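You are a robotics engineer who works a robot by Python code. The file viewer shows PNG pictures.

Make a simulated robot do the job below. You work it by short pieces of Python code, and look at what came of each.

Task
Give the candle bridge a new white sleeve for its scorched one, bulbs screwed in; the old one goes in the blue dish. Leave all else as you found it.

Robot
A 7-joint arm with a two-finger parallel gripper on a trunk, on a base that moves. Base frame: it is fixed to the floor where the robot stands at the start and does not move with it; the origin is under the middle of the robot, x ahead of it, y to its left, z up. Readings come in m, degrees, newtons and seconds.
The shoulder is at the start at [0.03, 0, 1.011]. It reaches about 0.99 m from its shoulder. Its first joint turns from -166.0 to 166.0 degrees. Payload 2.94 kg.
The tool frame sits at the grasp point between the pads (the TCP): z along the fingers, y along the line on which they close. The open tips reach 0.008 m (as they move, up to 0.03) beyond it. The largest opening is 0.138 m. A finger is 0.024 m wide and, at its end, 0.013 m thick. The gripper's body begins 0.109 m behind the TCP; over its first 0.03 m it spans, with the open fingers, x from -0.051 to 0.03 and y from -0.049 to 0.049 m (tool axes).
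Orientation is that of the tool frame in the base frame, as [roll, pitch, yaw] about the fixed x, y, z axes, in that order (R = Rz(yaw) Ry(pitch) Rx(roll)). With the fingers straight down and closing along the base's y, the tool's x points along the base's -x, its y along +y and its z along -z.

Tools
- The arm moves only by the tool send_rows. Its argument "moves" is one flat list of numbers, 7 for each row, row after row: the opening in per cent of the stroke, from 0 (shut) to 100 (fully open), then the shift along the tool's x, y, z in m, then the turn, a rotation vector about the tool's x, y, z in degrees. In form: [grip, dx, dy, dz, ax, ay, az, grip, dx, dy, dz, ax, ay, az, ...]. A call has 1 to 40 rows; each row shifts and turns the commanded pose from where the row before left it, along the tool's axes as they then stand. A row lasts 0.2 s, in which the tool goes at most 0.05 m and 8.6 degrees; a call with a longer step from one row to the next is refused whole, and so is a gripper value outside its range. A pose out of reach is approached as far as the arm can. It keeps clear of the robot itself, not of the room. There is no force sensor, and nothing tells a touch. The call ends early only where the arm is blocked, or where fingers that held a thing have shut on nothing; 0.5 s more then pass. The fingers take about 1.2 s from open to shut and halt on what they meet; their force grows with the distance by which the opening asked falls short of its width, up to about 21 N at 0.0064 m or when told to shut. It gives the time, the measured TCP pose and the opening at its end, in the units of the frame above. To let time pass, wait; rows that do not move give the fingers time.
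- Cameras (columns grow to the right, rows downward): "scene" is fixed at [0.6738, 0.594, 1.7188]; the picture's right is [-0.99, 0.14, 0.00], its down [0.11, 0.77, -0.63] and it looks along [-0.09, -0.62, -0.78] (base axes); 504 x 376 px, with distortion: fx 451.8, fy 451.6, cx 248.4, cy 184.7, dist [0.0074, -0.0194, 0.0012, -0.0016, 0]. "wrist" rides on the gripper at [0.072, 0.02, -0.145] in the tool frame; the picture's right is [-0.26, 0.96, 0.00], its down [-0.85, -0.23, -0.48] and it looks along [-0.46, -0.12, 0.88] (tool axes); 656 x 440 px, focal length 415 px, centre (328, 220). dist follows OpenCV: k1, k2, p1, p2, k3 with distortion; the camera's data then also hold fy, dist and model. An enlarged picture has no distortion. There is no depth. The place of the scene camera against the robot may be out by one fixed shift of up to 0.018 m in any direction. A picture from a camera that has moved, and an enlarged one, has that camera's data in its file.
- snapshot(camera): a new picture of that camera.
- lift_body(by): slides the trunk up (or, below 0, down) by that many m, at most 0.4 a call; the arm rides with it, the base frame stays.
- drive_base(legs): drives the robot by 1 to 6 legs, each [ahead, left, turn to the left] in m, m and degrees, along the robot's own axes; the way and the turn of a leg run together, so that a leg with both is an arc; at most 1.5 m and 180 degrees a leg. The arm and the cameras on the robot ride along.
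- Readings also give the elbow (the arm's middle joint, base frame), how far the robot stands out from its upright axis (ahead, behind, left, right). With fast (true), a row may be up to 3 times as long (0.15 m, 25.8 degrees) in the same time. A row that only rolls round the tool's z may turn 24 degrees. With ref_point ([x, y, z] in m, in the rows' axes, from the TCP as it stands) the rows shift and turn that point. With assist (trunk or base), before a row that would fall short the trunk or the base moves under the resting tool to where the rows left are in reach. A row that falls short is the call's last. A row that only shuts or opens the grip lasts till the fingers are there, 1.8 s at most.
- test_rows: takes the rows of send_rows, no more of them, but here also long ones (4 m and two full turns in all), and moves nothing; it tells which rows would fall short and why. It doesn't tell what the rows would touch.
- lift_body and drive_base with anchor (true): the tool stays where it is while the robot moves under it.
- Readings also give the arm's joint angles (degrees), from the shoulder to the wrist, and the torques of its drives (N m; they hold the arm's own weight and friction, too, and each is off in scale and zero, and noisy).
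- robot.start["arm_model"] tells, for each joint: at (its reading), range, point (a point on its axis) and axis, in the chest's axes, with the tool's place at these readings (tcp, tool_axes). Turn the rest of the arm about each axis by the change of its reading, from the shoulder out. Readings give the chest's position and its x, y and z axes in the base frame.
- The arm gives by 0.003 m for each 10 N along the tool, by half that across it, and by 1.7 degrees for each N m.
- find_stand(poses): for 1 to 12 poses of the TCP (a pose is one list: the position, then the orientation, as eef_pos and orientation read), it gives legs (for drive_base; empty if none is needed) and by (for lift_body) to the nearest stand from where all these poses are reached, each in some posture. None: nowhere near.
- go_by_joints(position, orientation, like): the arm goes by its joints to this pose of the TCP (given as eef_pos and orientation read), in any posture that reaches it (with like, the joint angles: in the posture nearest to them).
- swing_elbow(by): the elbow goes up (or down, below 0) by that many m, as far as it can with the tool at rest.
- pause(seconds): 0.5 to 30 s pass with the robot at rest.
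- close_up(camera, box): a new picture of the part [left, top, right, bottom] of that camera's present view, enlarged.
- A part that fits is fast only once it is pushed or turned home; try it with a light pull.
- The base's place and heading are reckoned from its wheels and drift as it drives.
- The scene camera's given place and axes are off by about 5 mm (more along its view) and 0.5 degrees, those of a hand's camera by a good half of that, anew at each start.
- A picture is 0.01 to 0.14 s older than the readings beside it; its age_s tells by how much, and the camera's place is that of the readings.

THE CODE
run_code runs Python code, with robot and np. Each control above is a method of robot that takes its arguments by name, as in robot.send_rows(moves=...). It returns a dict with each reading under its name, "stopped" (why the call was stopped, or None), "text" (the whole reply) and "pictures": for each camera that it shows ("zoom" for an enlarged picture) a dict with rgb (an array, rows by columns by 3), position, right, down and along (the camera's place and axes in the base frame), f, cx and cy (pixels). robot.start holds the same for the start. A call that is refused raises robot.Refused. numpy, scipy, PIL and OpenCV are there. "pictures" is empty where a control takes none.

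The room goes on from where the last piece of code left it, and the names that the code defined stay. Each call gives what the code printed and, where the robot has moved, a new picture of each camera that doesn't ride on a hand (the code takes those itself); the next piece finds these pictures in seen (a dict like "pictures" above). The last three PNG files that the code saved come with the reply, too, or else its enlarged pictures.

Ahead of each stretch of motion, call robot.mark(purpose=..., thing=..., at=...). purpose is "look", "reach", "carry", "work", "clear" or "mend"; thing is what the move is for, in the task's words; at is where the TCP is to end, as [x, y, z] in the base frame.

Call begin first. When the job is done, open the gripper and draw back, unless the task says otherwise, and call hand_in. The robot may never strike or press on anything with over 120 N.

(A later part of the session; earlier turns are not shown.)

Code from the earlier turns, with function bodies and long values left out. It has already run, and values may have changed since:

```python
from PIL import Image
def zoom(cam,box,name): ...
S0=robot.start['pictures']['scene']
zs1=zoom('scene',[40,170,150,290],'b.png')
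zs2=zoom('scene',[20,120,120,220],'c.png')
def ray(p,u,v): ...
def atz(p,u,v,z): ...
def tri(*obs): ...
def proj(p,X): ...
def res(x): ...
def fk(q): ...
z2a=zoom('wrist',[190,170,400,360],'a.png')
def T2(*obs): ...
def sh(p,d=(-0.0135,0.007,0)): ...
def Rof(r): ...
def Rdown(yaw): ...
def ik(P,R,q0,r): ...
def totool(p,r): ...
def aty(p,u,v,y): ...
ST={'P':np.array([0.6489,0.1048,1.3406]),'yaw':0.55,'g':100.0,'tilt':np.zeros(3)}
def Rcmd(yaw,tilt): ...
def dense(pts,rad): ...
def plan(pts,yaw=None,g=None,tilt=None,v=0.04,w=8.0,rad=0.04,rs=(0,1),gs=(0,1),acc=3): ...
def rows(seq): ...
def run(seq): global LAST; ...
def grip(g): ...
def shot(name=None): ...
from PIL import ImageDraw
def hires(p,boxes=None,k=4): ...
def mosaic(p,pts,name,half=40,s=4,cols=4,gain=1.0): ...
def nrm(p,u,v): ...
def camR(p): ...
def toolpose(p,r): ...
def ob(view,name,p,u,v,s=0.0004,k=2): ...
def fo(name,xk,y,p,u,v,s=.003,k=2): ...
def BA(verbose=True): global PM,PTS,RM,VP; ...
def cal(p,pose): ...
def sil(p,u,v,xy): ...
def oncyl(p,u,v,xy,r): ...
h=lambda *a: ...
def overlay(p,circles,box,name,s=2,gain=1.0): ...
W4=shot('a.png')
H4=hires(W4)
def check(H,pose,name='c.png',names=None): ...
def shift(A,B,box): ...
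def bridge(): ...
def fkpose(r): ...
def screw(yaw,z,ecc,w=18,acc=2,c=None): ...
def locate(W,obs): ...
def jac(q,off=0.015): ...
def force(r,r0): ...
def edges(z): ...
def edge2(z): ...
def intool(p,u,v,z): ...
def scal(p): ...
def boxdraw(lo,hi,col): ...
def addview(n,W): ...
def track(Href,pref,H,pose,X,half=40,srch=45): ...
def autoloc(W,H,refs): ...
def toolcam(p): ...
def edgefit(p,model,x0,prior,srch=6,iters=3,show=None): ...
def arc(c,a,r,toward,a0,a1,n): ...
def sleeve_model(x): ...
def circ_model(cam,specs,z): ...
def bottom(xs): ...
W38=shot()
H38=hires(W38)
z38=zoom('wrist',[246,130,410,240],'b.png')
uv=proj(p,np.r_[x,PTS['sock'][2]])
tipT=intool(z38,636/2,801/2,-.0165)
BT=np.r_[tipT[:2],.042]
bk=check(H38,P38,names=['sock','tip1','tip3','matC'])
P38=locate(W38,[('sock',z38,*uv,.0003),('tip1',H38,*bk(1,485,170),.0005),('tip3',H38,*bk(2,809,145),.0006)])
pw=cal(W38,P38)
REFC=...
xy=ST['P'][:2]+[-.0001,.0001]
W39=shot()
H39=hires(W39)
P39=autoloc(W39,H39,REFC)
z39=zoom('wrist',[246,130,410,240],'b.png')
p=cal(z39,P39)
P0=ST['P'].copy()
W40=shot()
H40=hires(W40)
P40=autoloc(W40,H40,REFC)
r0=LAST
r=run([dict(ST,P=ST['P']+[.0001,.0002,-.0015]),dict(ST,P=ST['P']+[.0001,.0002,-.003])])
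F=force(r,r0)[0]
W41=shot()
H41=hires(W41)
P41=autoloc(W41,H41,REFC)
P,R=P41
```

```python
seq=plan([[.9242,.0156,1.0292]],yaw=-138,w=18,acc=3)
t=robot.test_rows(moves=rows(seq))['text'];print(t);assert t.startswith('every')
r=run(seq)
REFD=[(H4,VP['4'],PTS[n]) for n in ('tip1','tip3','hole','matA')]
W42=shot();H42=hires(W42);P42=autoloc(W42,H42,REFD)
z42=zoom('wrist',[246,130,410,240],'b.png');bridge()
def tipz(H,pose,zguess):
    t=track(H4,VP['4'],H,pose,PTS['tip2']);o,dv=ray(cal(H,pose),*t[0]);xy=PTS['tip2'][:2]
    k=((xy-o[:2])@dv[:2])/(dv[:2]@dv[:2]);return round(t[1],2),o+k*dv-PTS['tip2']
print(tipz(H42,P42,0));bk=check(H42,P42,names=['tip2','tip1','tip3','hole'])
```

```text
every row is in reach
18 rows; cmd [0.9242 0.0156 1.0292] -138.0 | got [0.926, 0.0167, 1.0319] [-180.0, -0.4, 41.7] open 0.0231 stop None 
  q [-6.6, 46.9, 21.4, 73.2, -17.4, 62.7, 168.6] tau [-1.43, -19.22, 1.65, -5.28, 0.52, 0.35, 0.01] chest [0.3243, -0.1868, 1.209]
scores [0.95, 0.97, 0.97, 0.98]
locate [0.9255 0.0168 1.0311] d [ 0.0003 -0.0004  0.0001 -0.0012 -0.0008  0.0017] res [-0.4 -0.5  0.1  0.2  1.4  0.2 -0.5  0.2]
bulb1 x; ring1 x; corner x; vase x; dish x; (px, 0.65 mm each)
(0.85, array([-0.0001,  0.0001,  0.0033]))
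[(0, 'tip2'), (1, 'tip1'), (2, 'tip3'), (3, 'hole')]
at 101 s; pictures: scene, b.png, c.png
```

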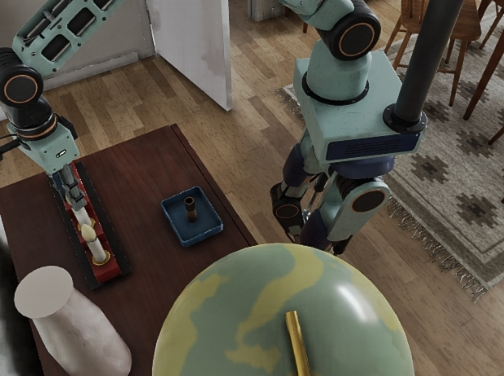

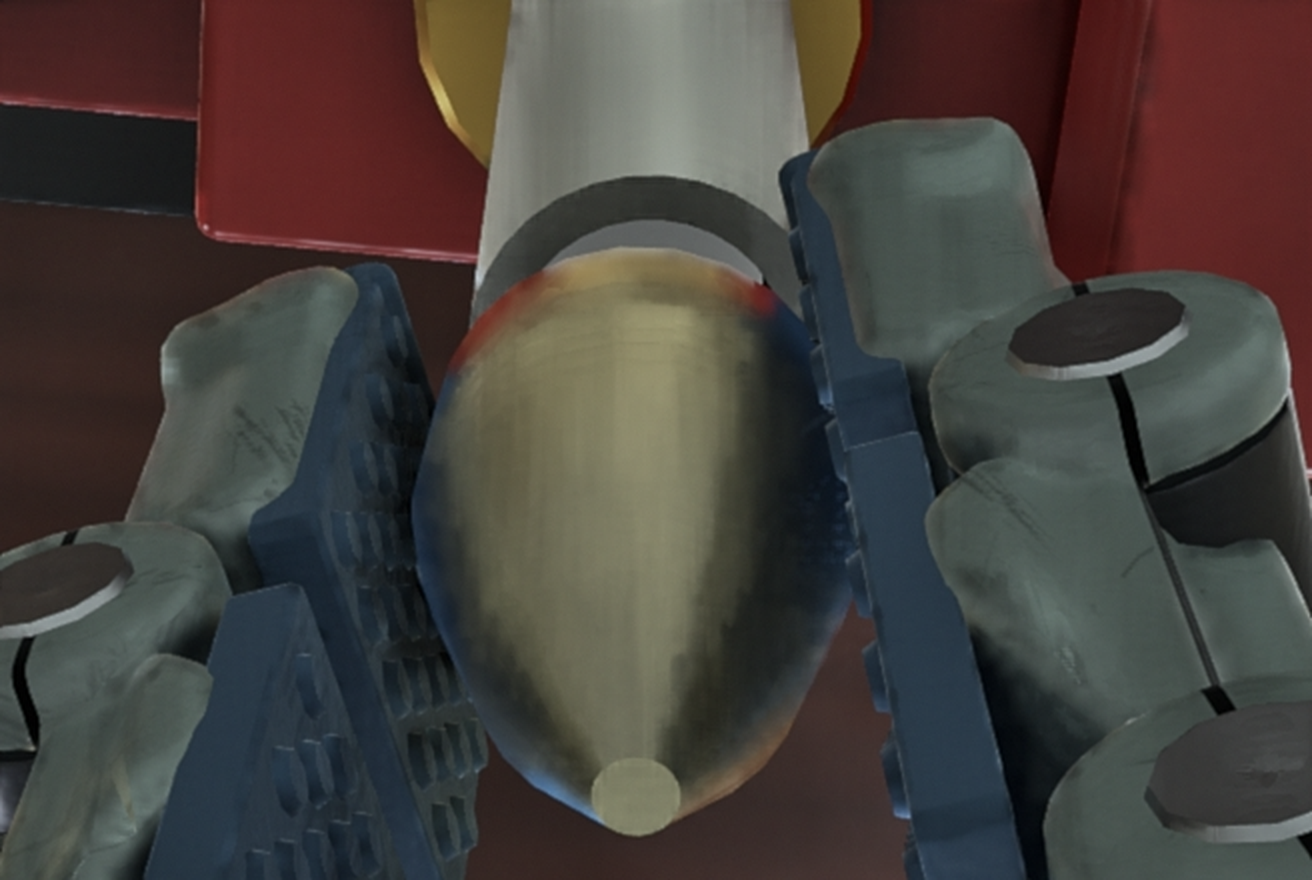

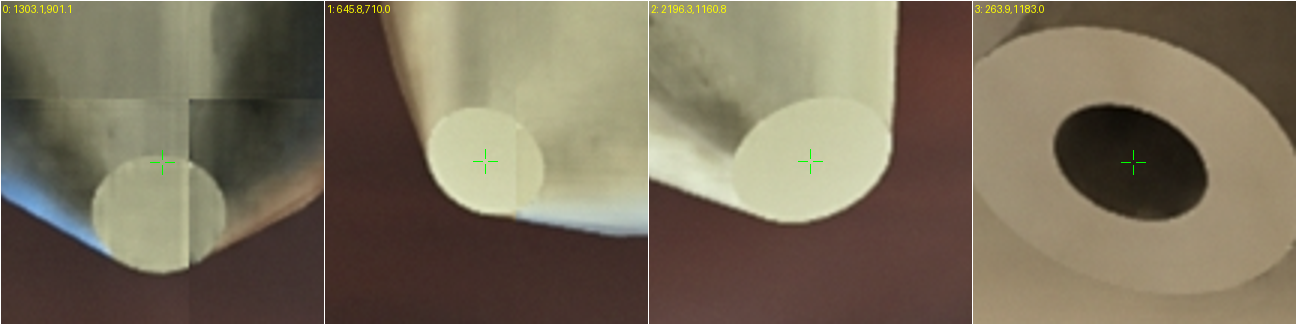

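```python
A=zs1['rgb'].astype(float).mean(2);bridge()
robot.mark(purpose='work',thing='bulb (wind the wrist back for the next turn)',at=[0.9253,0.0164,1.031])
Pn=np.r_[ST['P'][:2],1.0305]
r=run([dict(ST,P=Pn,g=20),dict(ST,P=Pn,g=26)])
seq=plan([[.9241,.0153,1.0305]],yaw=205,w=23,acc=2)
t=robot.test_rows(moves=rows(seq))['text'];print(t);assert t.startswith('every')
r=run(seq)
W43=shot();H43=hires(W43);P43=autoloc(W43,H43,REFD);print(tipz(H43,P43,0),PTS['sock']-P43[0])
z43=zoom('wrist',[246,130,410,240],'b.png')
```

```text
bulb1 (array([-0.0082,  0.2376], dtype=float32), 0.979); ring1 (array([-0.2142, -0.1276], dtype=float32), 0.938); corner (array([-0.177 ,  0.9064], dtype=float32), 0.91); vase (array([0.0783, 0.0654], dtype=float32), 1.0); dish (array([-0.9139,  0.3751], dtype=float32), 0.855); (px, 0.65 mm each)
2 rows; cmd [0.9242 0.0156 1.0305] -138.0 | got [0.9235, 0.017, 1.0311] [180.0, -0.1, 41.9] open 0.0361 stop None 
  q [-7.8, 46.6, 19.4, 73.4, -15.8, 62.4, 167.5] tau [0.1, -22.13, 1.45, -7.33, 0.03, -0.03, -0.03] chest [0.3251, -0.1878, 1.212]
every row is in reach
17 rows; cmd [0.9241 0.0153 1.0305] 205.0 | got [0.9259, 0.0149, 1.0323] [-179.9, 0.1, 24.8] open 0.0361 stop None 
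  q [15.7, 69.4, 75.8, 72.5, -65.9, 83.6, -151.6] tau [-0.14, -21.29, 6.71, -2.81, 0.0, -0.03, 0.01] chest [0.3252, -0.1878, 1.2117]
scores [0.85, 0.83, 0.97, 0.92]
locate [0.9256 0.0168 1.0316] d [ 0.0001  0.0001 -0.0004 -0.0012 -0.0003  0.0014] res [-0.6 -0.5  0.1  0.1  1.3 -0.2 -0.1  0.6]
(0.65, array([ 0.    , -0.0001,  0.0033])) [-0.0003 -0.0004 -0.0358]
at 106 s; pictures: scene, b.png
```

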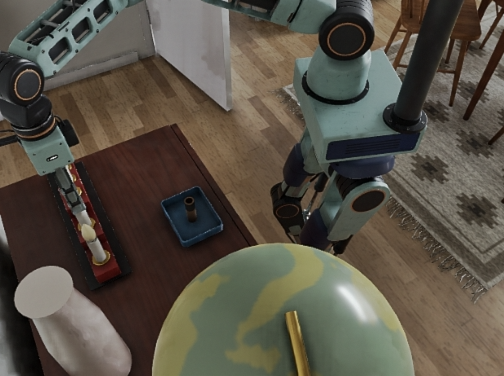

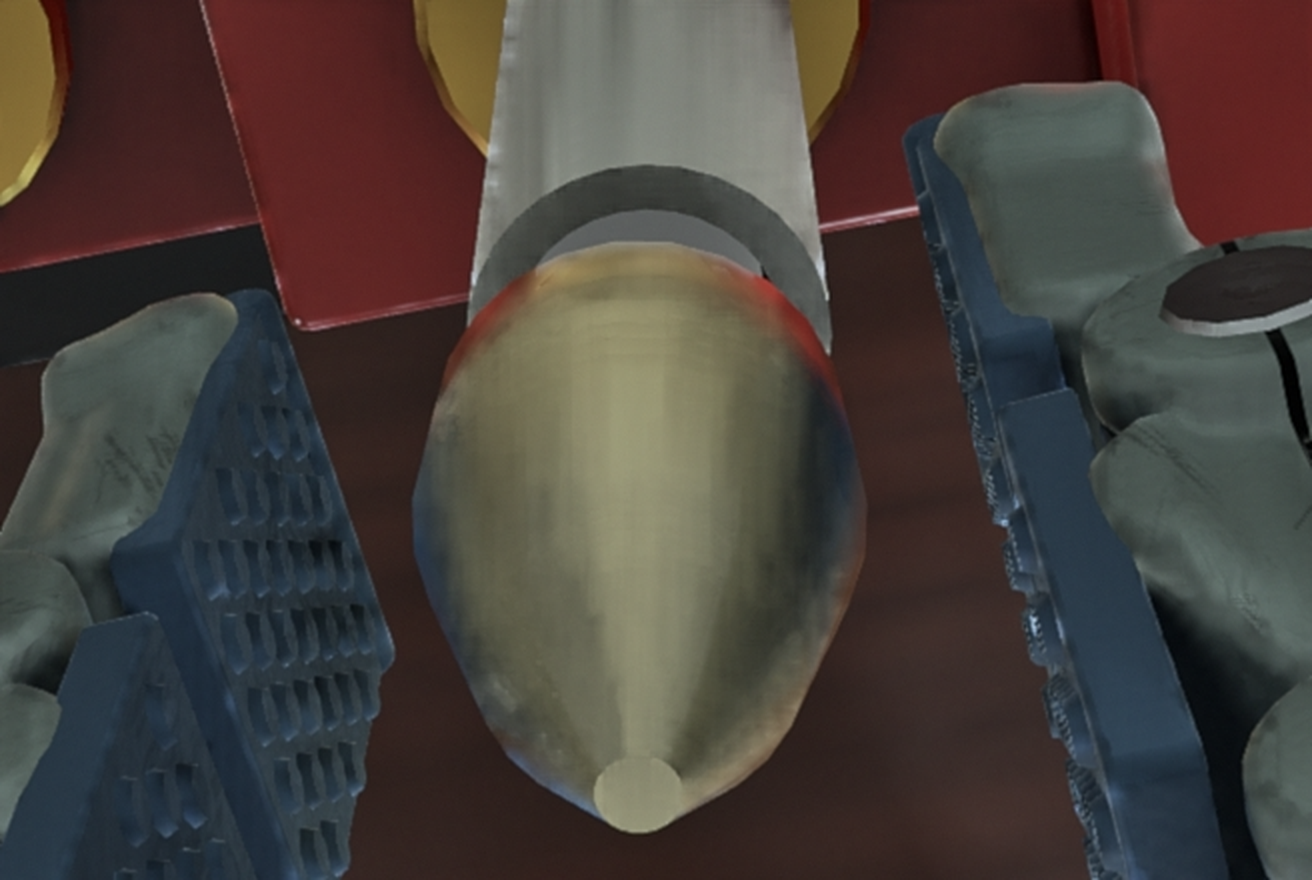

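```python
robot.mark(purpose='work',thing='bulb (screw in)',at=[0.9253,0.0164,1.0298])
r=grip(13.5)
seq=plan([[.9241,.0154,1.0286]],yaw=-135,w=20,acc=2)
t=robot.test_rows(moves=rows(seq))['text'];print(t);assert t.startswith('every')
r=run(seq)
W44=shot();H44=hires(W44);P44=autoloc(W44,H44,REFD);tz=tipz(H44,P44,0);print(tz)
z44=zoom('wrist',[246,130,410,240],'a.png');bridge()
assert tz[1][2]>.0007 and abs(r['joint torques'][6])<.12
robot.mark(purpose='work',thing='bulb (wind the wrist back for the last turn)',at=[0.9253,0.0164,1.030])
r=grip(26)
seq=plan([[.9241,.0153,1.0290]],yaw=210,w=23,acc=2)
t=robot.test_rows(moves=rows(seq))['text'];print(t);assert t.startswith('every')
r=run(seq)
W45=shot();H45=hires(W45);P45=autoloc(W45,H45,REFD);print(tipz(H45,P45,0),PTS['sock']-P45[0],r['elbow'])
z45=zoom('wrist',[246,130,410,240],'b.png')
```

```text
1 rows; cmd [0.9241 0.0153 1.0305] 205.0 | got [0.9259, 0.0148, 1.0322] [-179.8, 0.1, 24.9] open 0.0232 stop None 
  q [15.7, 69.4, 75.8, 72.5, -65.9, 83.6, -151.7] tau [-0.37, -20.87, 6.9, -3.21, 0.07, 0.02, 0.03] chest [0.3251, -0.1878, 1.2117]
every row is in reach
20 rows; cmd [0.9241 0.0154 1.0286] -135.0 | got [0.9264, 0.0163, 1.0295] [-179.9, -0.2, 44.8] open 0.0232 stop None 
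  q [-7.8, 46.9, 19.3, 73.1, -15.6, 62.4, 164.3] tau [-0.53, -19.65, 0.93, -6.32, 0.2, 0.21, 0.07] chest [0.3249, -0.1878, 1.2115]
scores [0.93, 0.92, 0.99, None]
locate [0.9254 0.0166 1.0295] d [ 0.0001 -0.0004  0.     -0.0016 -0.002   0.0015] res [-0.8  0.2  0.2  0.   1.5 -0.5]
(0.8, array([-0.0001,  0.0001,  0.0015]))
bulb1 (array([0.03  , 0.2179], dtype=float32), 0.977); ring1 (array([-0.2061, -0.1006], dtype=float32), 0.937); corner (array([-0.0894,  0.8376], dtype=float32), 0.906); vase (array([0.0835, 0.0712], dtype=float32), 1.0); dish (array([-0.8878,  0.319 ], dtype=float32), 0.862); (px, 0.65 mm each)
1 rows; cmd [0.9241 0.0154 1.0286] -135.0 | got [0.9253, 0.0161, 1.0286] [-179.9, -0.3, 44.7] open 0.0364 stop None 
  q [-7.8, 46.9, 19.3, 73.1, -15.6, 62.4, 164.5] tau [0.0, -21.4, 1.43, -7.64, -0.01, 0.09, -0.02] chest [0.3256, -0.1882, 1.2117]
every row is in reach
18 rows; cmd [0.9241 0.0153 1.029 ] 210.0 | got [0.9248, 0.016, 1.0288] [-180.0, 0.1, 29.8] open 0.0364 stop None 
  q [15.8, 69.7, 75.9, 72.8, -66.2, 83.5, -156.2] tau [-0.68, -20.91, 6.56, -3.08, 0.0, -0.04, 0.05] chest [0.3256, -0.1882, 1.2116]
scores [0.89, 0.87, 0.96, 0.89]
locate [0.9248 0.0164 1.0285] d [ 0.0001 -0.0001 -0.0004 -0.0014 -0.0006  0.0006] res [-0.5 -0.6  0.   0.2  0.9 -0.2  0.1  0.5]
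(0.76, array([ 0.    , -0.0001,  0.0015])) [ 0.0005 -0.     -0.0327] [0.6931, -0.2458, 1.3261]
at 116 s; pictures: scene, a.png, b.png
```

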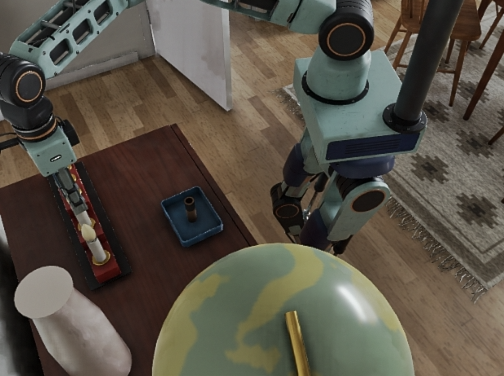

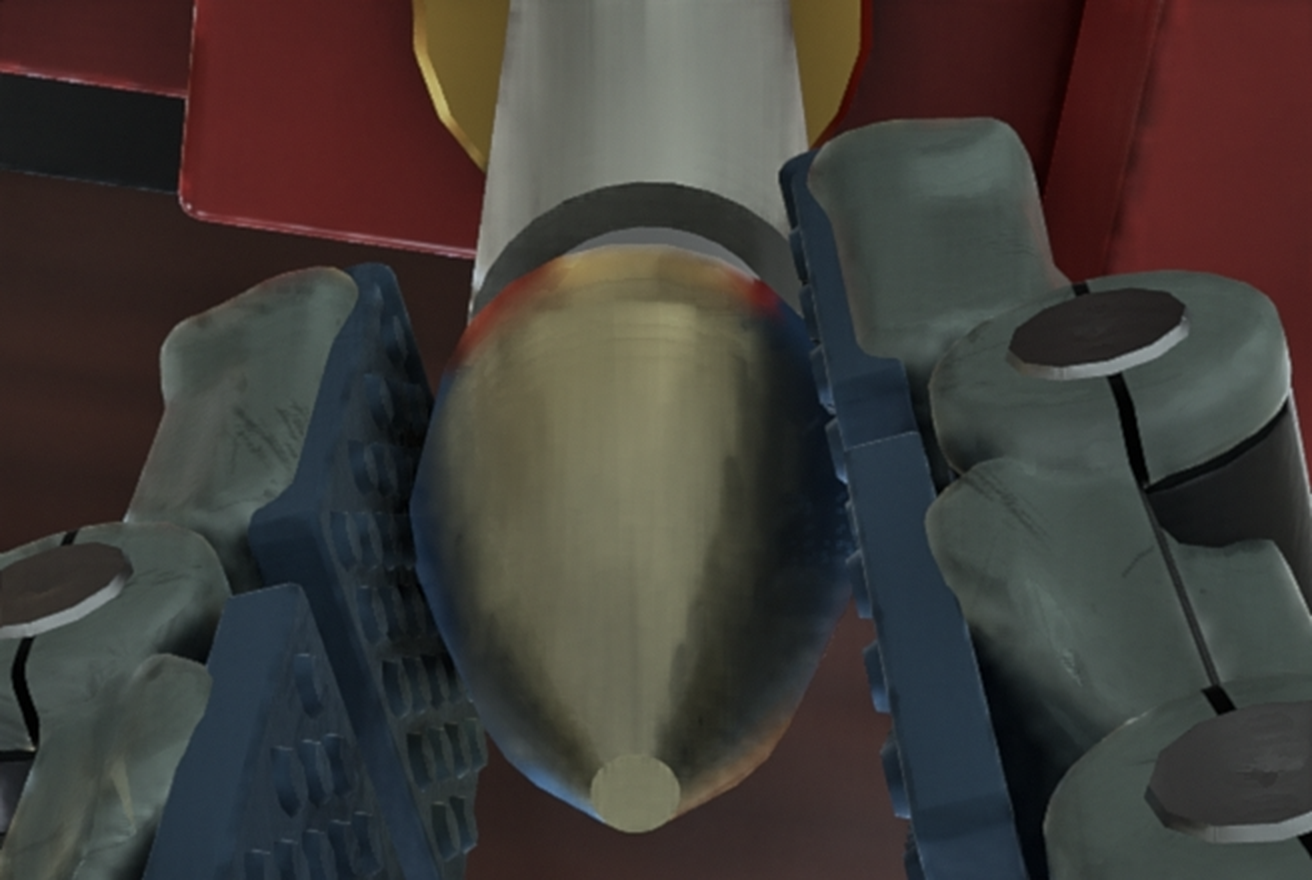

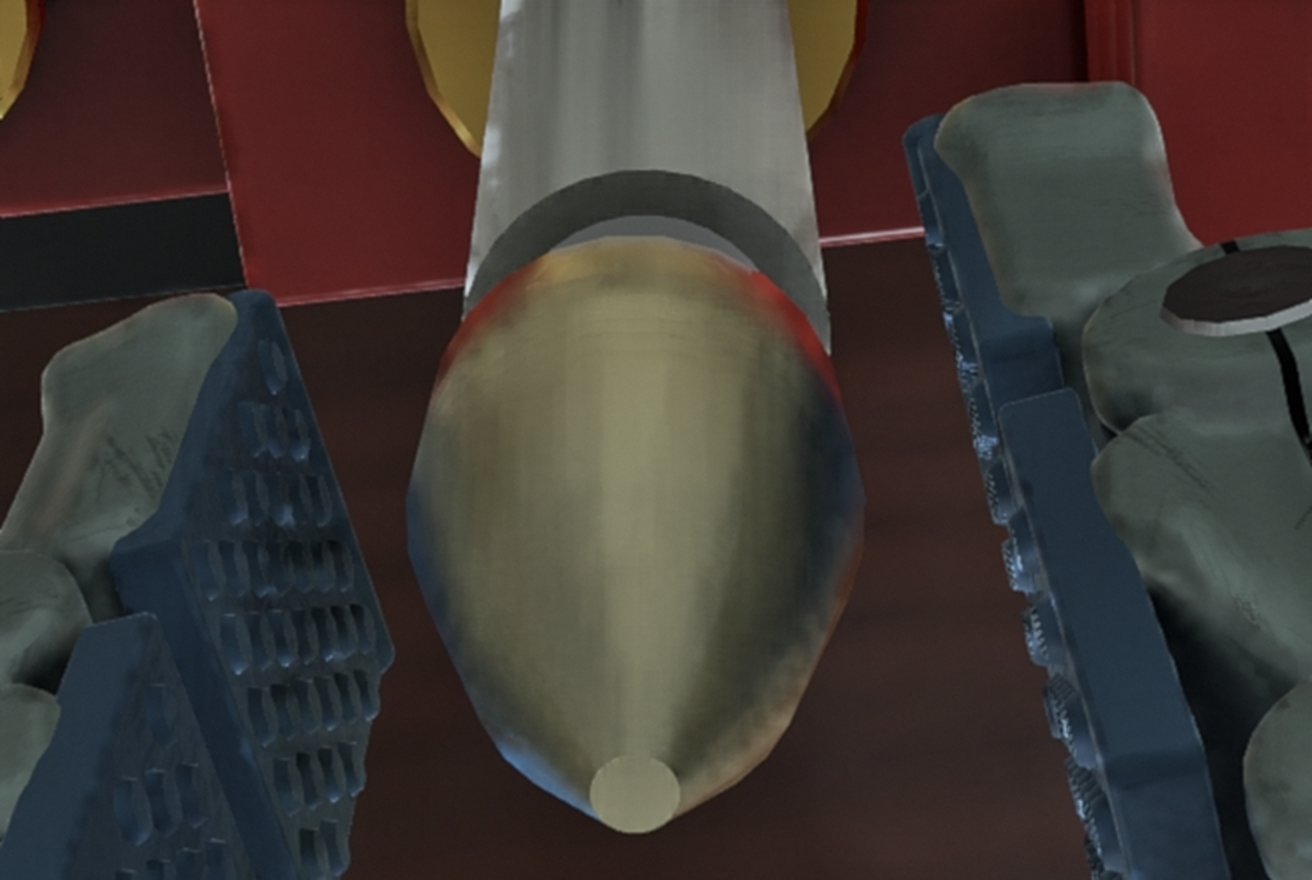

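```python
robot.mark(purpose='work',thing='bulb (screw home)',at=[0.9253,0.0164,1.0275])
r=grip(14.3);FZ=[('210',robot.close_up(camera='wrist',box=[246,130,410,240])['pictures']['zoom'])]
r=run(plan([[.9243,.0155,1.0275]],yaw=-58,w=20,acc=3))
def tq(n=4):
    return LAST['joint torques'][6]
FZ.append(('-58',robot.close_up(camera='wrist',box=[246,130,410,240])['pictures']['zoom']))
while tq()<.13 and ST['yaw']>-100:
    r=run(plan([ST['P']-[0,0,.00005]],yaw=ST['yaw']-10,w=5.1,acc=.5))
    FZ.append((str(round(ST['yaw'])),robot.close_up(camera='wrist',box=[246,130,410,240])['pictures']['zoom']))
W46=shot('a.png');z46=zoom('wrist',[246,130,410,240],'b.png');bridge()
M=Image.new('RGB',(1000,150*len(FZ)),'white')
for i,(n,z) in enumerate(FZ):
    M.paste(Image.fromarray(np.clip(z['rgb'][112:142,220:420]*1.6,0,255).astype(np.uint8)).resize((1000,150),Image.BICUBIC),(0,150*i));ImageDraw.Draw(M).text((5,150*i+3),n,fill='red')
M.save('c.png')
```

```text
1 rows; cmd [0.9241 0.0153 1.029 ] 210.0 | got [0.9248, 0.0158, 1.0287] [179.9, 0.1, 29.6] open 0.0232 stop None 
  q [15.9, 69.6, 75.8, 73.0, -66.2, 83.4, -156.0] tau [-0.66, -20.45, 6.85, -2.59, 0.57, 0.51, 0.0] chest [0.326, -0.1882, 1.2116]
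17 rows; cmd [0.9243 0.0155 1.0275] -58.0 | got [0.9264, 0.0157, 1.0271] [179.9, 0.0, 121.4] open 0.0232 stop None 
  q [1.0, 50.4, 35.4, 73.2, -29.4, 65.2, 95.6] tau [-1.87, -21.69, 4.12, -6.96, 0.71, 0.5, 0.04] chest [0.326, -0.1883, 1.2115]
2 rows; cmd [0.9243 0.0155 1.0274] -68.0 | got [0.9263, 0.0157, 1.027] [179.8, 0.0, 111.7] open 0.0232 stop None 
  q [0.6, 50.4, 34.8, 73.2, -29.1, 65.0, 105.2] tau [-0.68, -21.63, 3.02, -6.5, 0.3, -0.05, 0.06] chest [0.3254, -0.1891, 1.212]
2 rows; cmd [0.9243 0.0155 1.0274] -78.0 | got [0.9263, 0.0157, 1.027] [-180.0, 0.2, 102.1] open 0.0232 stop None 
  q [-0.6, 49.8, 32.4, 73.1, -27.0, 64.6, 113.7] tau [-1.33, -22.68, 3.56, -8.04, 0.41, -0.26, 0.1] chest [0.3257, -0.189, 1.212]
2 rows; cmd [0.9243 0.0155 1.0273] -88.0 | got [0.9262, 0.0157, 1.0269] [180.0, -0.1, 91.9] open 0.0232 stop None 
  q [-1.9, 49.2, 29.9, 73.1, -24.8, 64.1, 122.6] tau [-0.38, -25.04, 3.08, -8.63, 0.15, -0.14, 0.02] chest [0.3257, -0.1889, 1.212]
2 rows; cmd [0.9243 0.0155 1.0273] -98.0 | got [0.9252, 0.0167, 1.0281] [-179.9, -0.1, 81.9] open 0.0232 stop None 
  q [-3.2, 48.5, 27.5, 73.3, -22.7, 63.5, 131.4] tau [-0.79, -22.74, 2.05, -7.06, 0.35, 0.76, 0.14] chest [0.3259, -0.1888, 1.212]
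bulb1 (array([0.0153, 0.2618], dtype=float32), 0.976); ring1 (array([-0.1835, -0.0727], dtype=float32), 0.939); corner (array([0.1029, 0.8775], dtype=float32), 0.92); vase (array([0.0633, 0.0748], dtype=float32), 1.0); dish (array([-0.885 ,  0.3059], dtype=float32), 0.865); (px, 0.65 mm each)
at 124 s; pictures: scene, a.png, b.png, c.png
```

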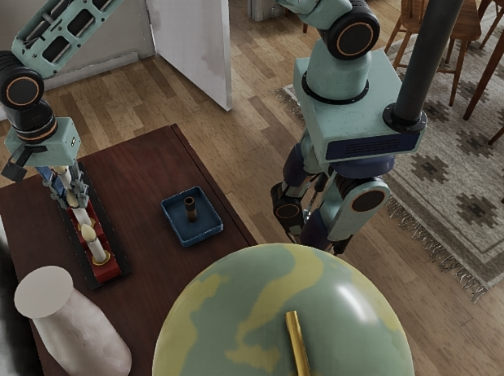

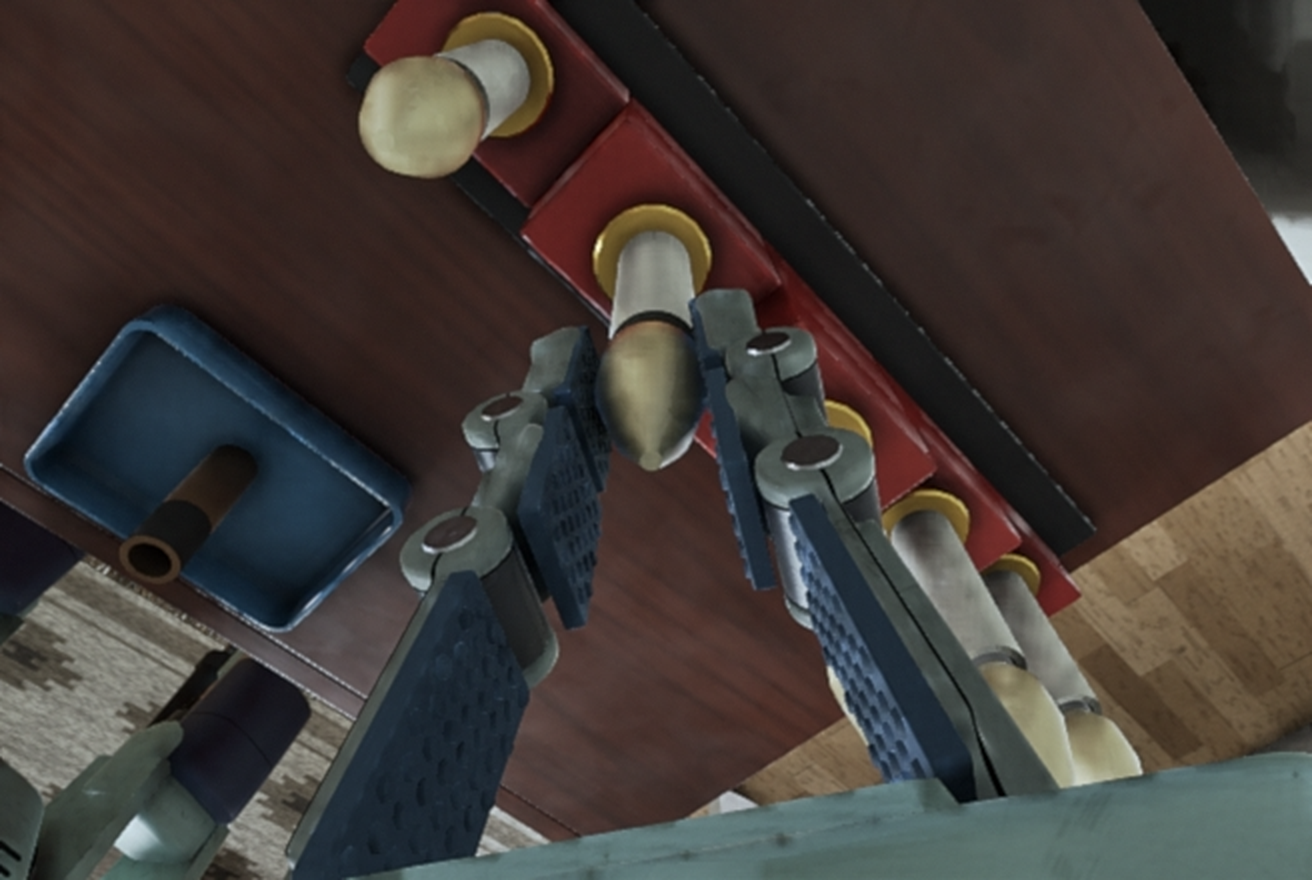

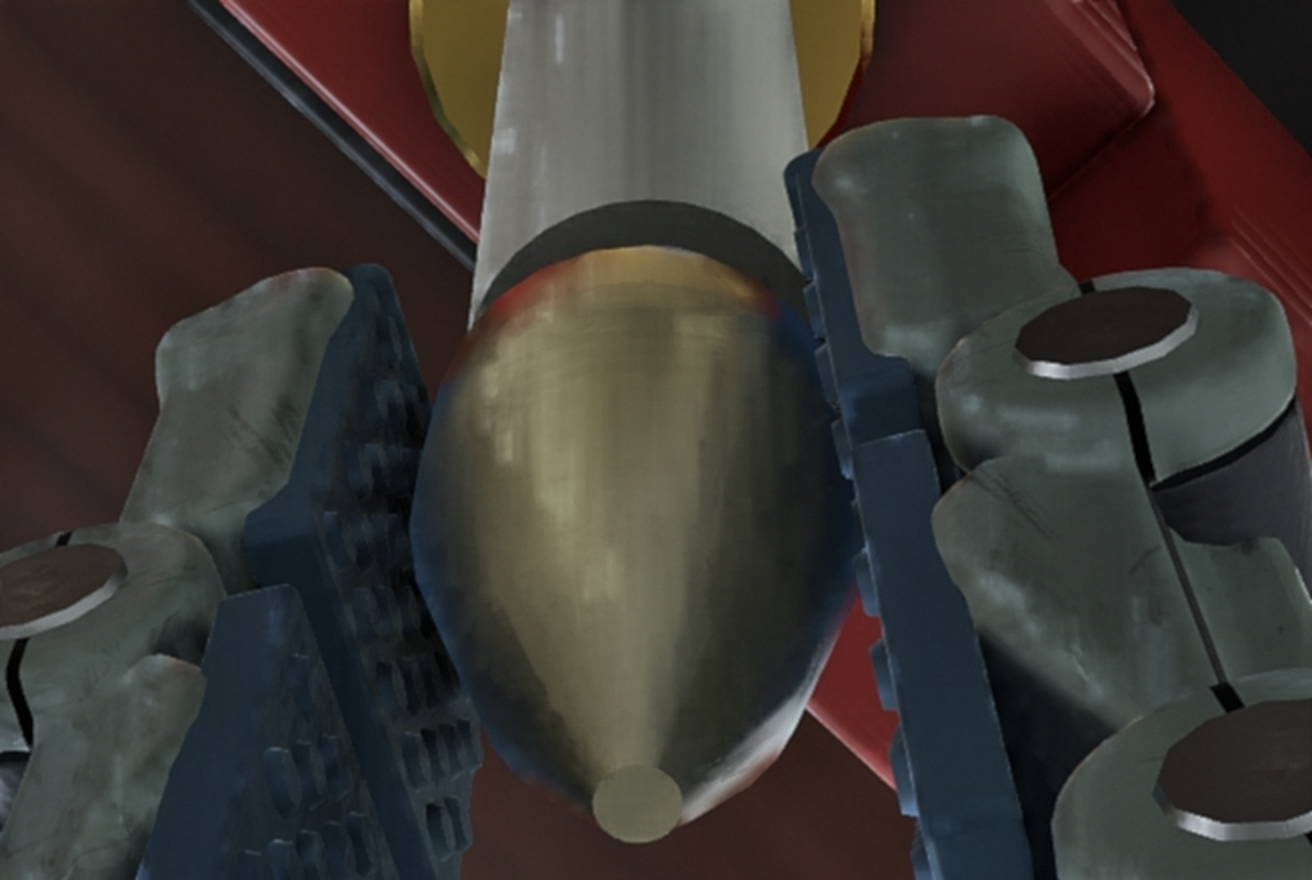

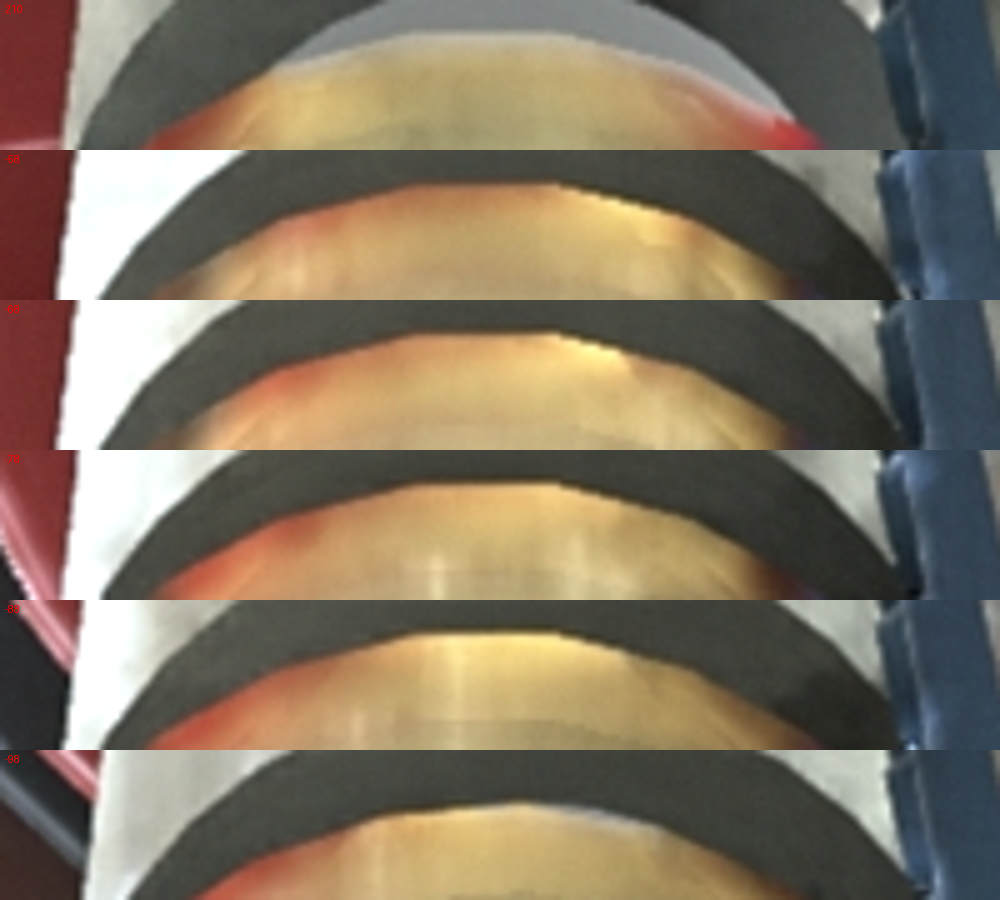

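```python
H46=hires(W46);bk=check(H46,toolpose(W46,W46['r'])[:2],names=['tip2','tip1','tip3','tip4','matD','matC'])
p4=cal(W4,VP['4'])
REFE=[(H4,VP['4'],PTS['tip1']),(H4,VP['4'],atz(p4,541/2,176/2,.921)),(H4,VP['4'],atz(p4,541/2,323/2,.921)),(H4,VP['4'],atz(p4,1036/2,228/2,.951)),(H4,VP['4'],atz(p4,768/2,188/2,.921)),(H4,VP['4'],atz(p4,1220/2,217/2,.921))]
P46=autoloc(W46,H46,REFE);print(tipz(H46,P46,0))
print(sil(cal(z46,P46),637.5/2,804/2,PTS['tip2'][:2]),PTS['tip2'])
zs46=zoom('scene',[40,170,150,290],'b.png')
```

```text
[(0, 'tip2'), (1, 'tip1'), (2, 'tip3'), (3, 'tip4'), (4, 'matD'), (5, 'matC')]
scores [0.54, 0.53, 0.64, 0.77, 0.42, 0.43]
locate [0.9261 0.0165 1.0275] d [ 0.001   0.0004 -0.0001  0.0001 -0.0002  0.0003] res [ 0.3 -0.2]
(0.45, array([ 0.0008, -0.0004, -0.0002]))
(np.float64(0.0009225132594354318), np.float64(1.0438904875476798)) [0.9253 0.0164 1.044 ]
at 124 s; pictures: c.png, b.png
```

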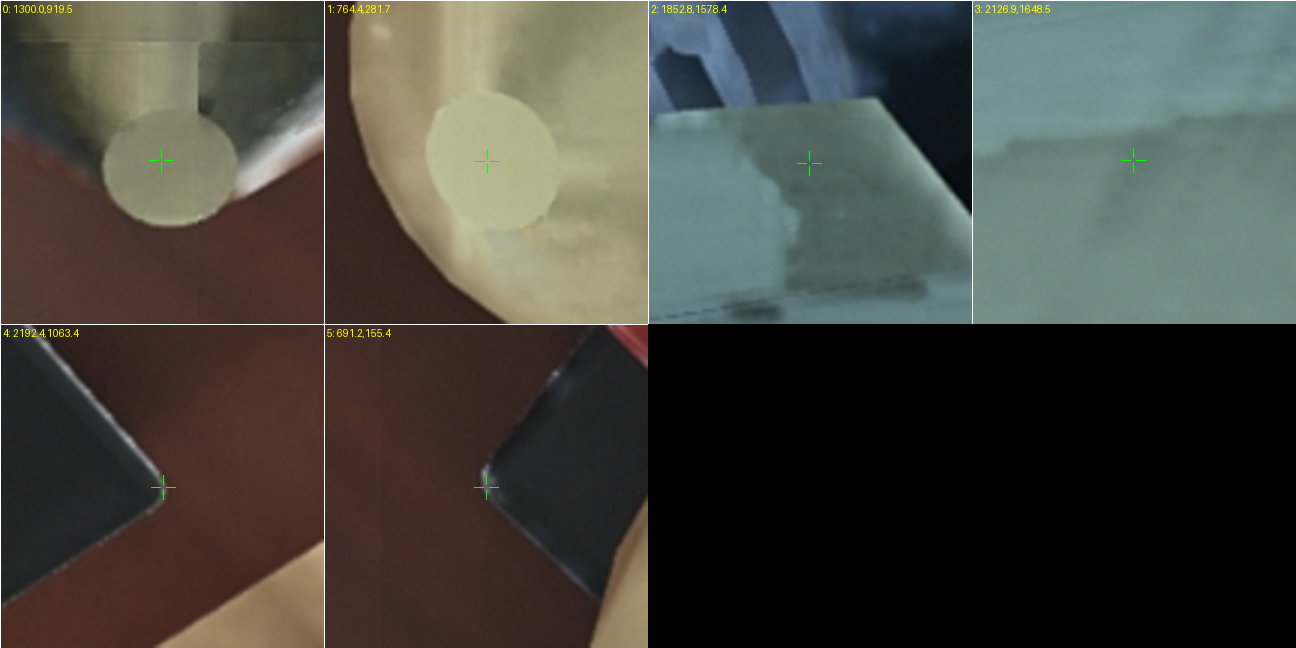

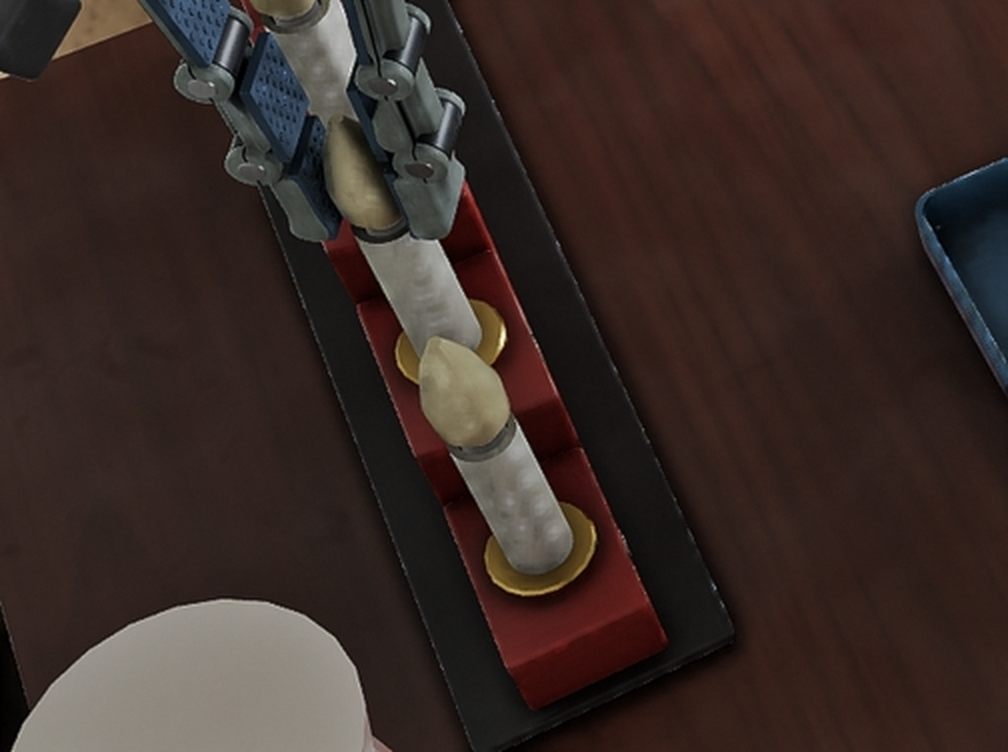

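```python
P46=locate(W46,[('tip1',H46,*bk(1,492,161),.0004),('matD',H46,*bk(4,165,490),.002),('matC',H46,*bk(5,484,482),.002),('ring2',W46,652/2,261/2,.002)])
print(sil(cal(z46,P46),637.5/2,804/2,PTS['tip2'][:2]))
r=run(plan([ST['P']+[.0003,0,0]],yaw=ST['yaw']-6,w=3.1,acc=.5))
FZ.append((str(round(ST['yaw'])),robot.close_up(camera='wrist',box=[246,130,410,240])['pictures']['zoom']));bridge()
M=Image.new('RGB',(1000,450),'white')
for i,(n,z) in enumerate(FZ[-3:]):
    M.paste(Image.fromarray(np.clip(z['rgb'][112:142,220:420]*1.6,0,255).astype(np.uint8)).resize((1000,150),Image.BICUBIC),(0,150*i));ImageDraw.Draw(M).text((5,150*i+3),n,fill='red')
M.save('c.png')
```

```text
locate [0.9252 0.0166 1.0276] d [ 0.0001  0.0005  0.     -0.0002 -0.0001  0.0001] res [-0.2 -0.1 -0.1 -0.3  0.4  0.5  1.   0.3]
(np.float64(0.00012299393738652095), np.float64(1.0444647489281347))
2 rows; cmd [0.9246 0.0155 1.0273] -104.0 | got [0.9254, 0.017, 1.0284] [-179.9, 0.0, 76.0] open 0.0232 stop None 
  q [-4.1, 48.3, 26.0, 72.9, -21.4, 63.5, 136.5] tau [-0.07, -24.33, 2.47, -8.68, 0.02, -0.03, 0.09] chest [0.3258, -0.1888, 1.212]
bulb1 (array([0.0815, 0.3507], dtype=float32), 0.971); ring1 (array([-0.3429, -0.0313], dtype=float32), 0.941); corner (array([0.0928, 0.8881], dtype=float32), 0.919); vase (array([0.0621, 0.077 ], dtype=float32), 1.0); dish (array([-0.8741,  0.3272], dtype=float32), 0.866); (px, 0.65 mm each)
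at 125 s; pictures: scene, c.png
```

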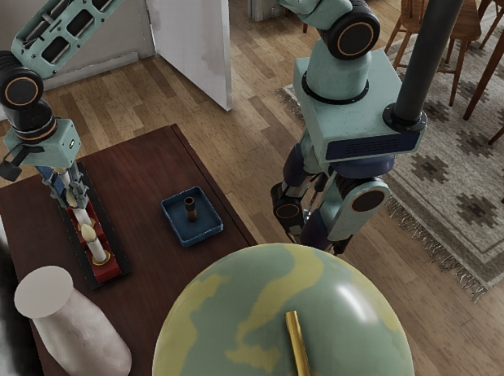

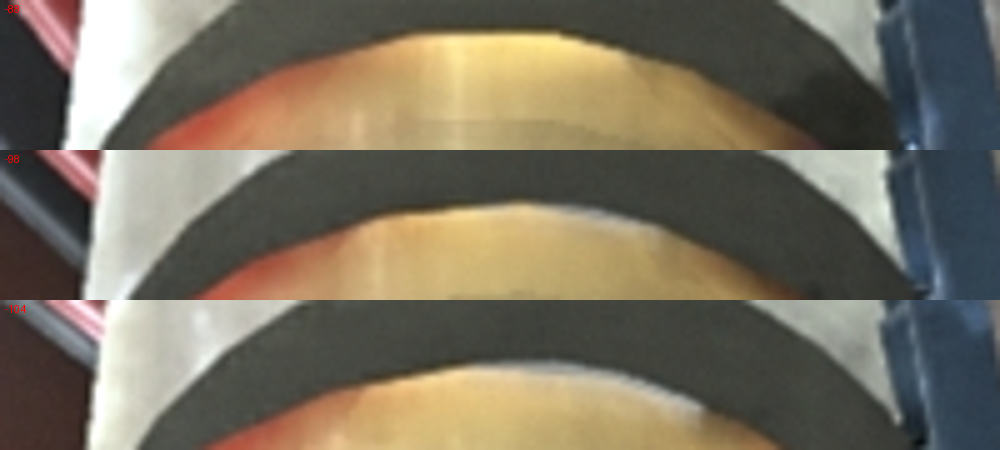

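```python
robot.mark(purpose='clear',thing='candle bridge',at=[0.78,-0.01,1.20])
r=grip(28)
seq=plan([np.r_[ST['P'][:2],1.15],[.78,-.01,1.20]],g=100,gs=(.5,1),rad=.03,v=.032,acc=3)
t=robot.test_rows(moves=rows(seq))['text'];print(t);assert t.startswith('every')
r=run(seq)
W47=shot('a.png');H47=hires(W47);bk=check(H47,toolpose(W47,r)[:2],names=['tip1','tip2','tip3','tip4','tip5','matB','matC'])
zsF=zoom('scene',[20,110,240,300],'b.png');bridge()
```

```text
1 rows; cmd [0.9246 0.0155 1.0273] -104.0 | got [0.9254, 0.0158, 1.0281] [-179.9, 0.0, 76.0] open 0.0384 stop None 
  q [-4.0, 48.3, 26.0, 73.1, -21.3, 63.5, 136.4] tau [-0.6, -21.54, 1.87, -7.09, 0.01, -0.07, 0.03] chest [0.3255, -0.189, 1.212]
every row is in reach
12 rows; cmd [ 0.78 -0.01  1.2 ] -104.0 | got [0.7802, -0.0108, 1.202] [-179.9, 0.1, 75.9] open 0.1381 stop None 
  q [6.2, 16.0, 34.5, 95.1, -9.4, 72.1, 134.8] tau [-0.27, -13.7, 0.56, -7.56, 0.05, -0.07, 0.01] chest [0.3254, -0.189, 1.2115]
[(0, 'tip3'), (1, 'tip4'), (2, 'matB')]
bulb1 (array([0.0907, 0.3758], dtype=float32), 0.97); ring1 (array([-0.4279, -0.1321], dtype=float32), 0.934); corner (array([-0.0367,  0.7693], dtype=float32), 0.925); vase (array([0.0863, 0.0852], dtype=float32), 1.0); dish (array([-0.912 ,  0.2845], dtype=float32), 0.866); (px, 0.65 mm each)
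at 129 s; pictures: scene, a.png, c.png, b.png
```

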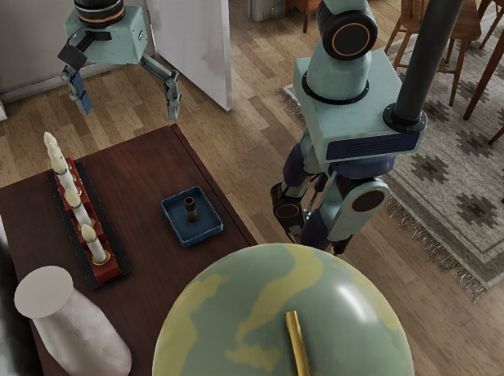

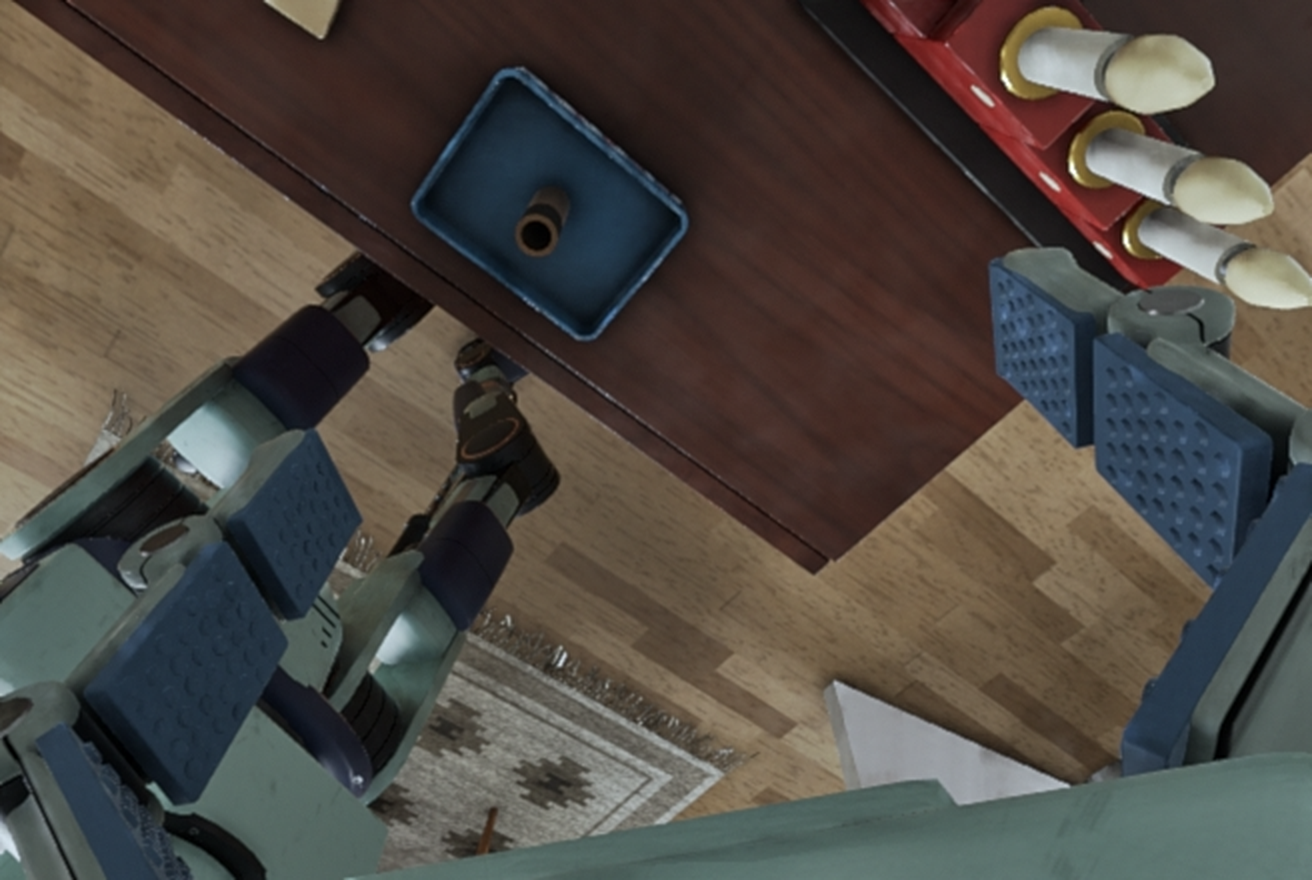

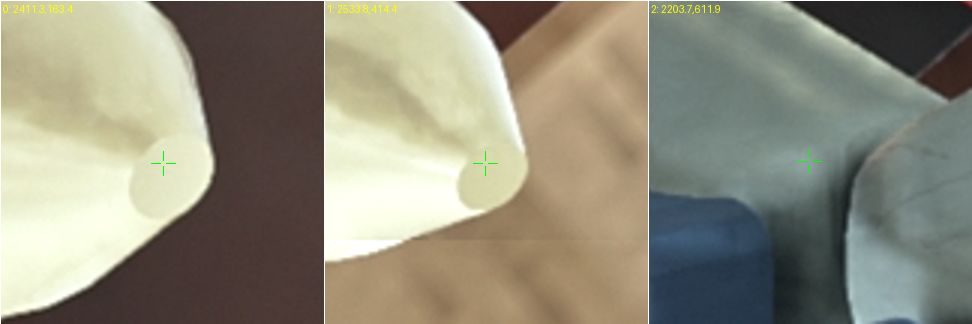

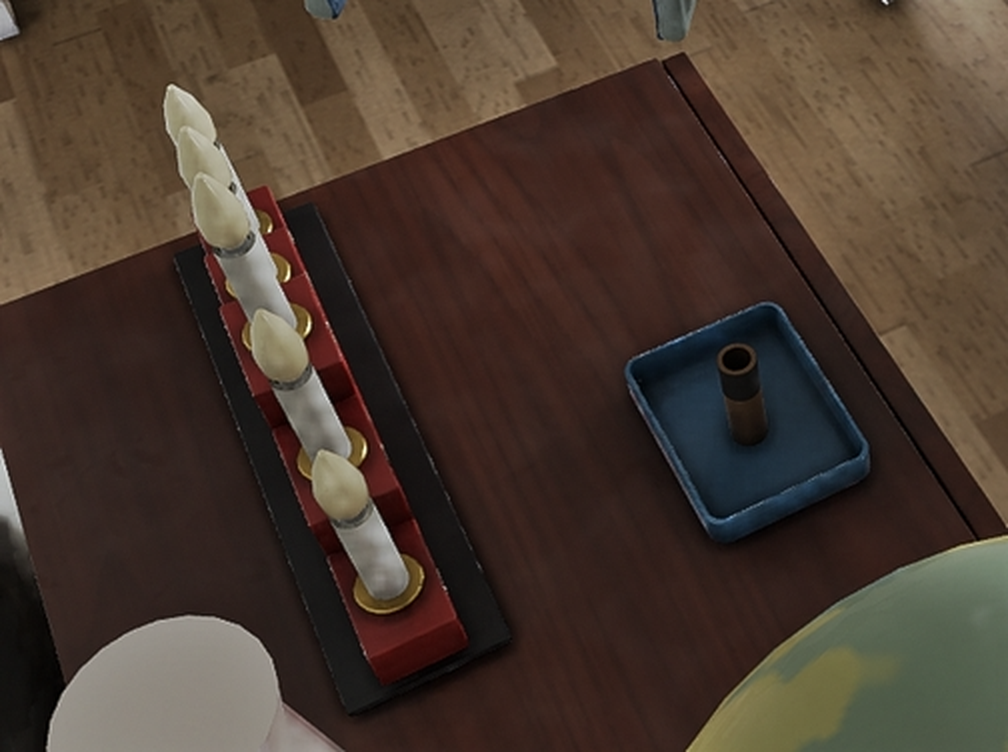

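```python
zF=zoom('scene',[40,170,150,290],'b.png');B=zF['rgb'].astype(float).mean(2)
print('bulb2',shift(A,B,(158,54,185,80)),shift(A,B,(163,85,205,112)),'bulb1',shift(A,B,(205,165,235,190)))
t5=PTS['tip3']*2-PTS['tip1'];t5[2]=PTS['tip1'][2]
print('tip5 expected',2*proj(cal(z2a,VP['2']),t5),'seen (244,828);',2*proj(scal(zs2),t5),'seen (322,91);',sil(cal(z2a,VP['2']),122,414,t5[:2]))
print({n:PTS[n][2] for n in ('tip1','tip2','tip3','tip4')})
SF=robot.snapshot(camera='scene')['pictures']['scene']
a,b=S0['rgb'].astype(float).mean(2),SF['rgb'].astype(float).mean(2)
print('globe',shift(a,b,(170,280,330,376)),'vase',shift(a,b,(5,260,135,376)),'dish',shift(a,b,(160,222,230,252)))
Image.fromarray(np.hstack([zs1['rgb'][30:200,120:290],zF['rgb'][30:200,120:290]])).resize((1360,680),Image.LANCZOS).save('a.png')
```

```text
bulb2 (array([-0.4119, -0.3318], dtype=float32), 0.874) (array([-0.0956, -0.3045], dtype=float32), 0.884) bulb1 (array([ 0.3006, -0.1572], dtype=float32), 0.808)
tip5 expected [245.3347 826.8499] seen (244,828); [322.8724  90.5368] seen (322,91); (np.float64(0.00029564527553762156), np.float64(1.0146361564372752))
{'tip1': np.float64(1.014018108740591), 'tip2': np.float64(1.0439858319479092), 'tip3': np.float64(1.0737894317466423), 'tip4': np.float64(1.0437955126250622)}
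globe (array([0.0001, 1.0007], dtype=float32), 0.857) vase (array([-0.1955,  0.1229], dtype=float32), 0.978) dish (array([-0.2031,  0.6992], dtype=float32), 0.826)
at 129 s; pictures: b.png, a.png
```

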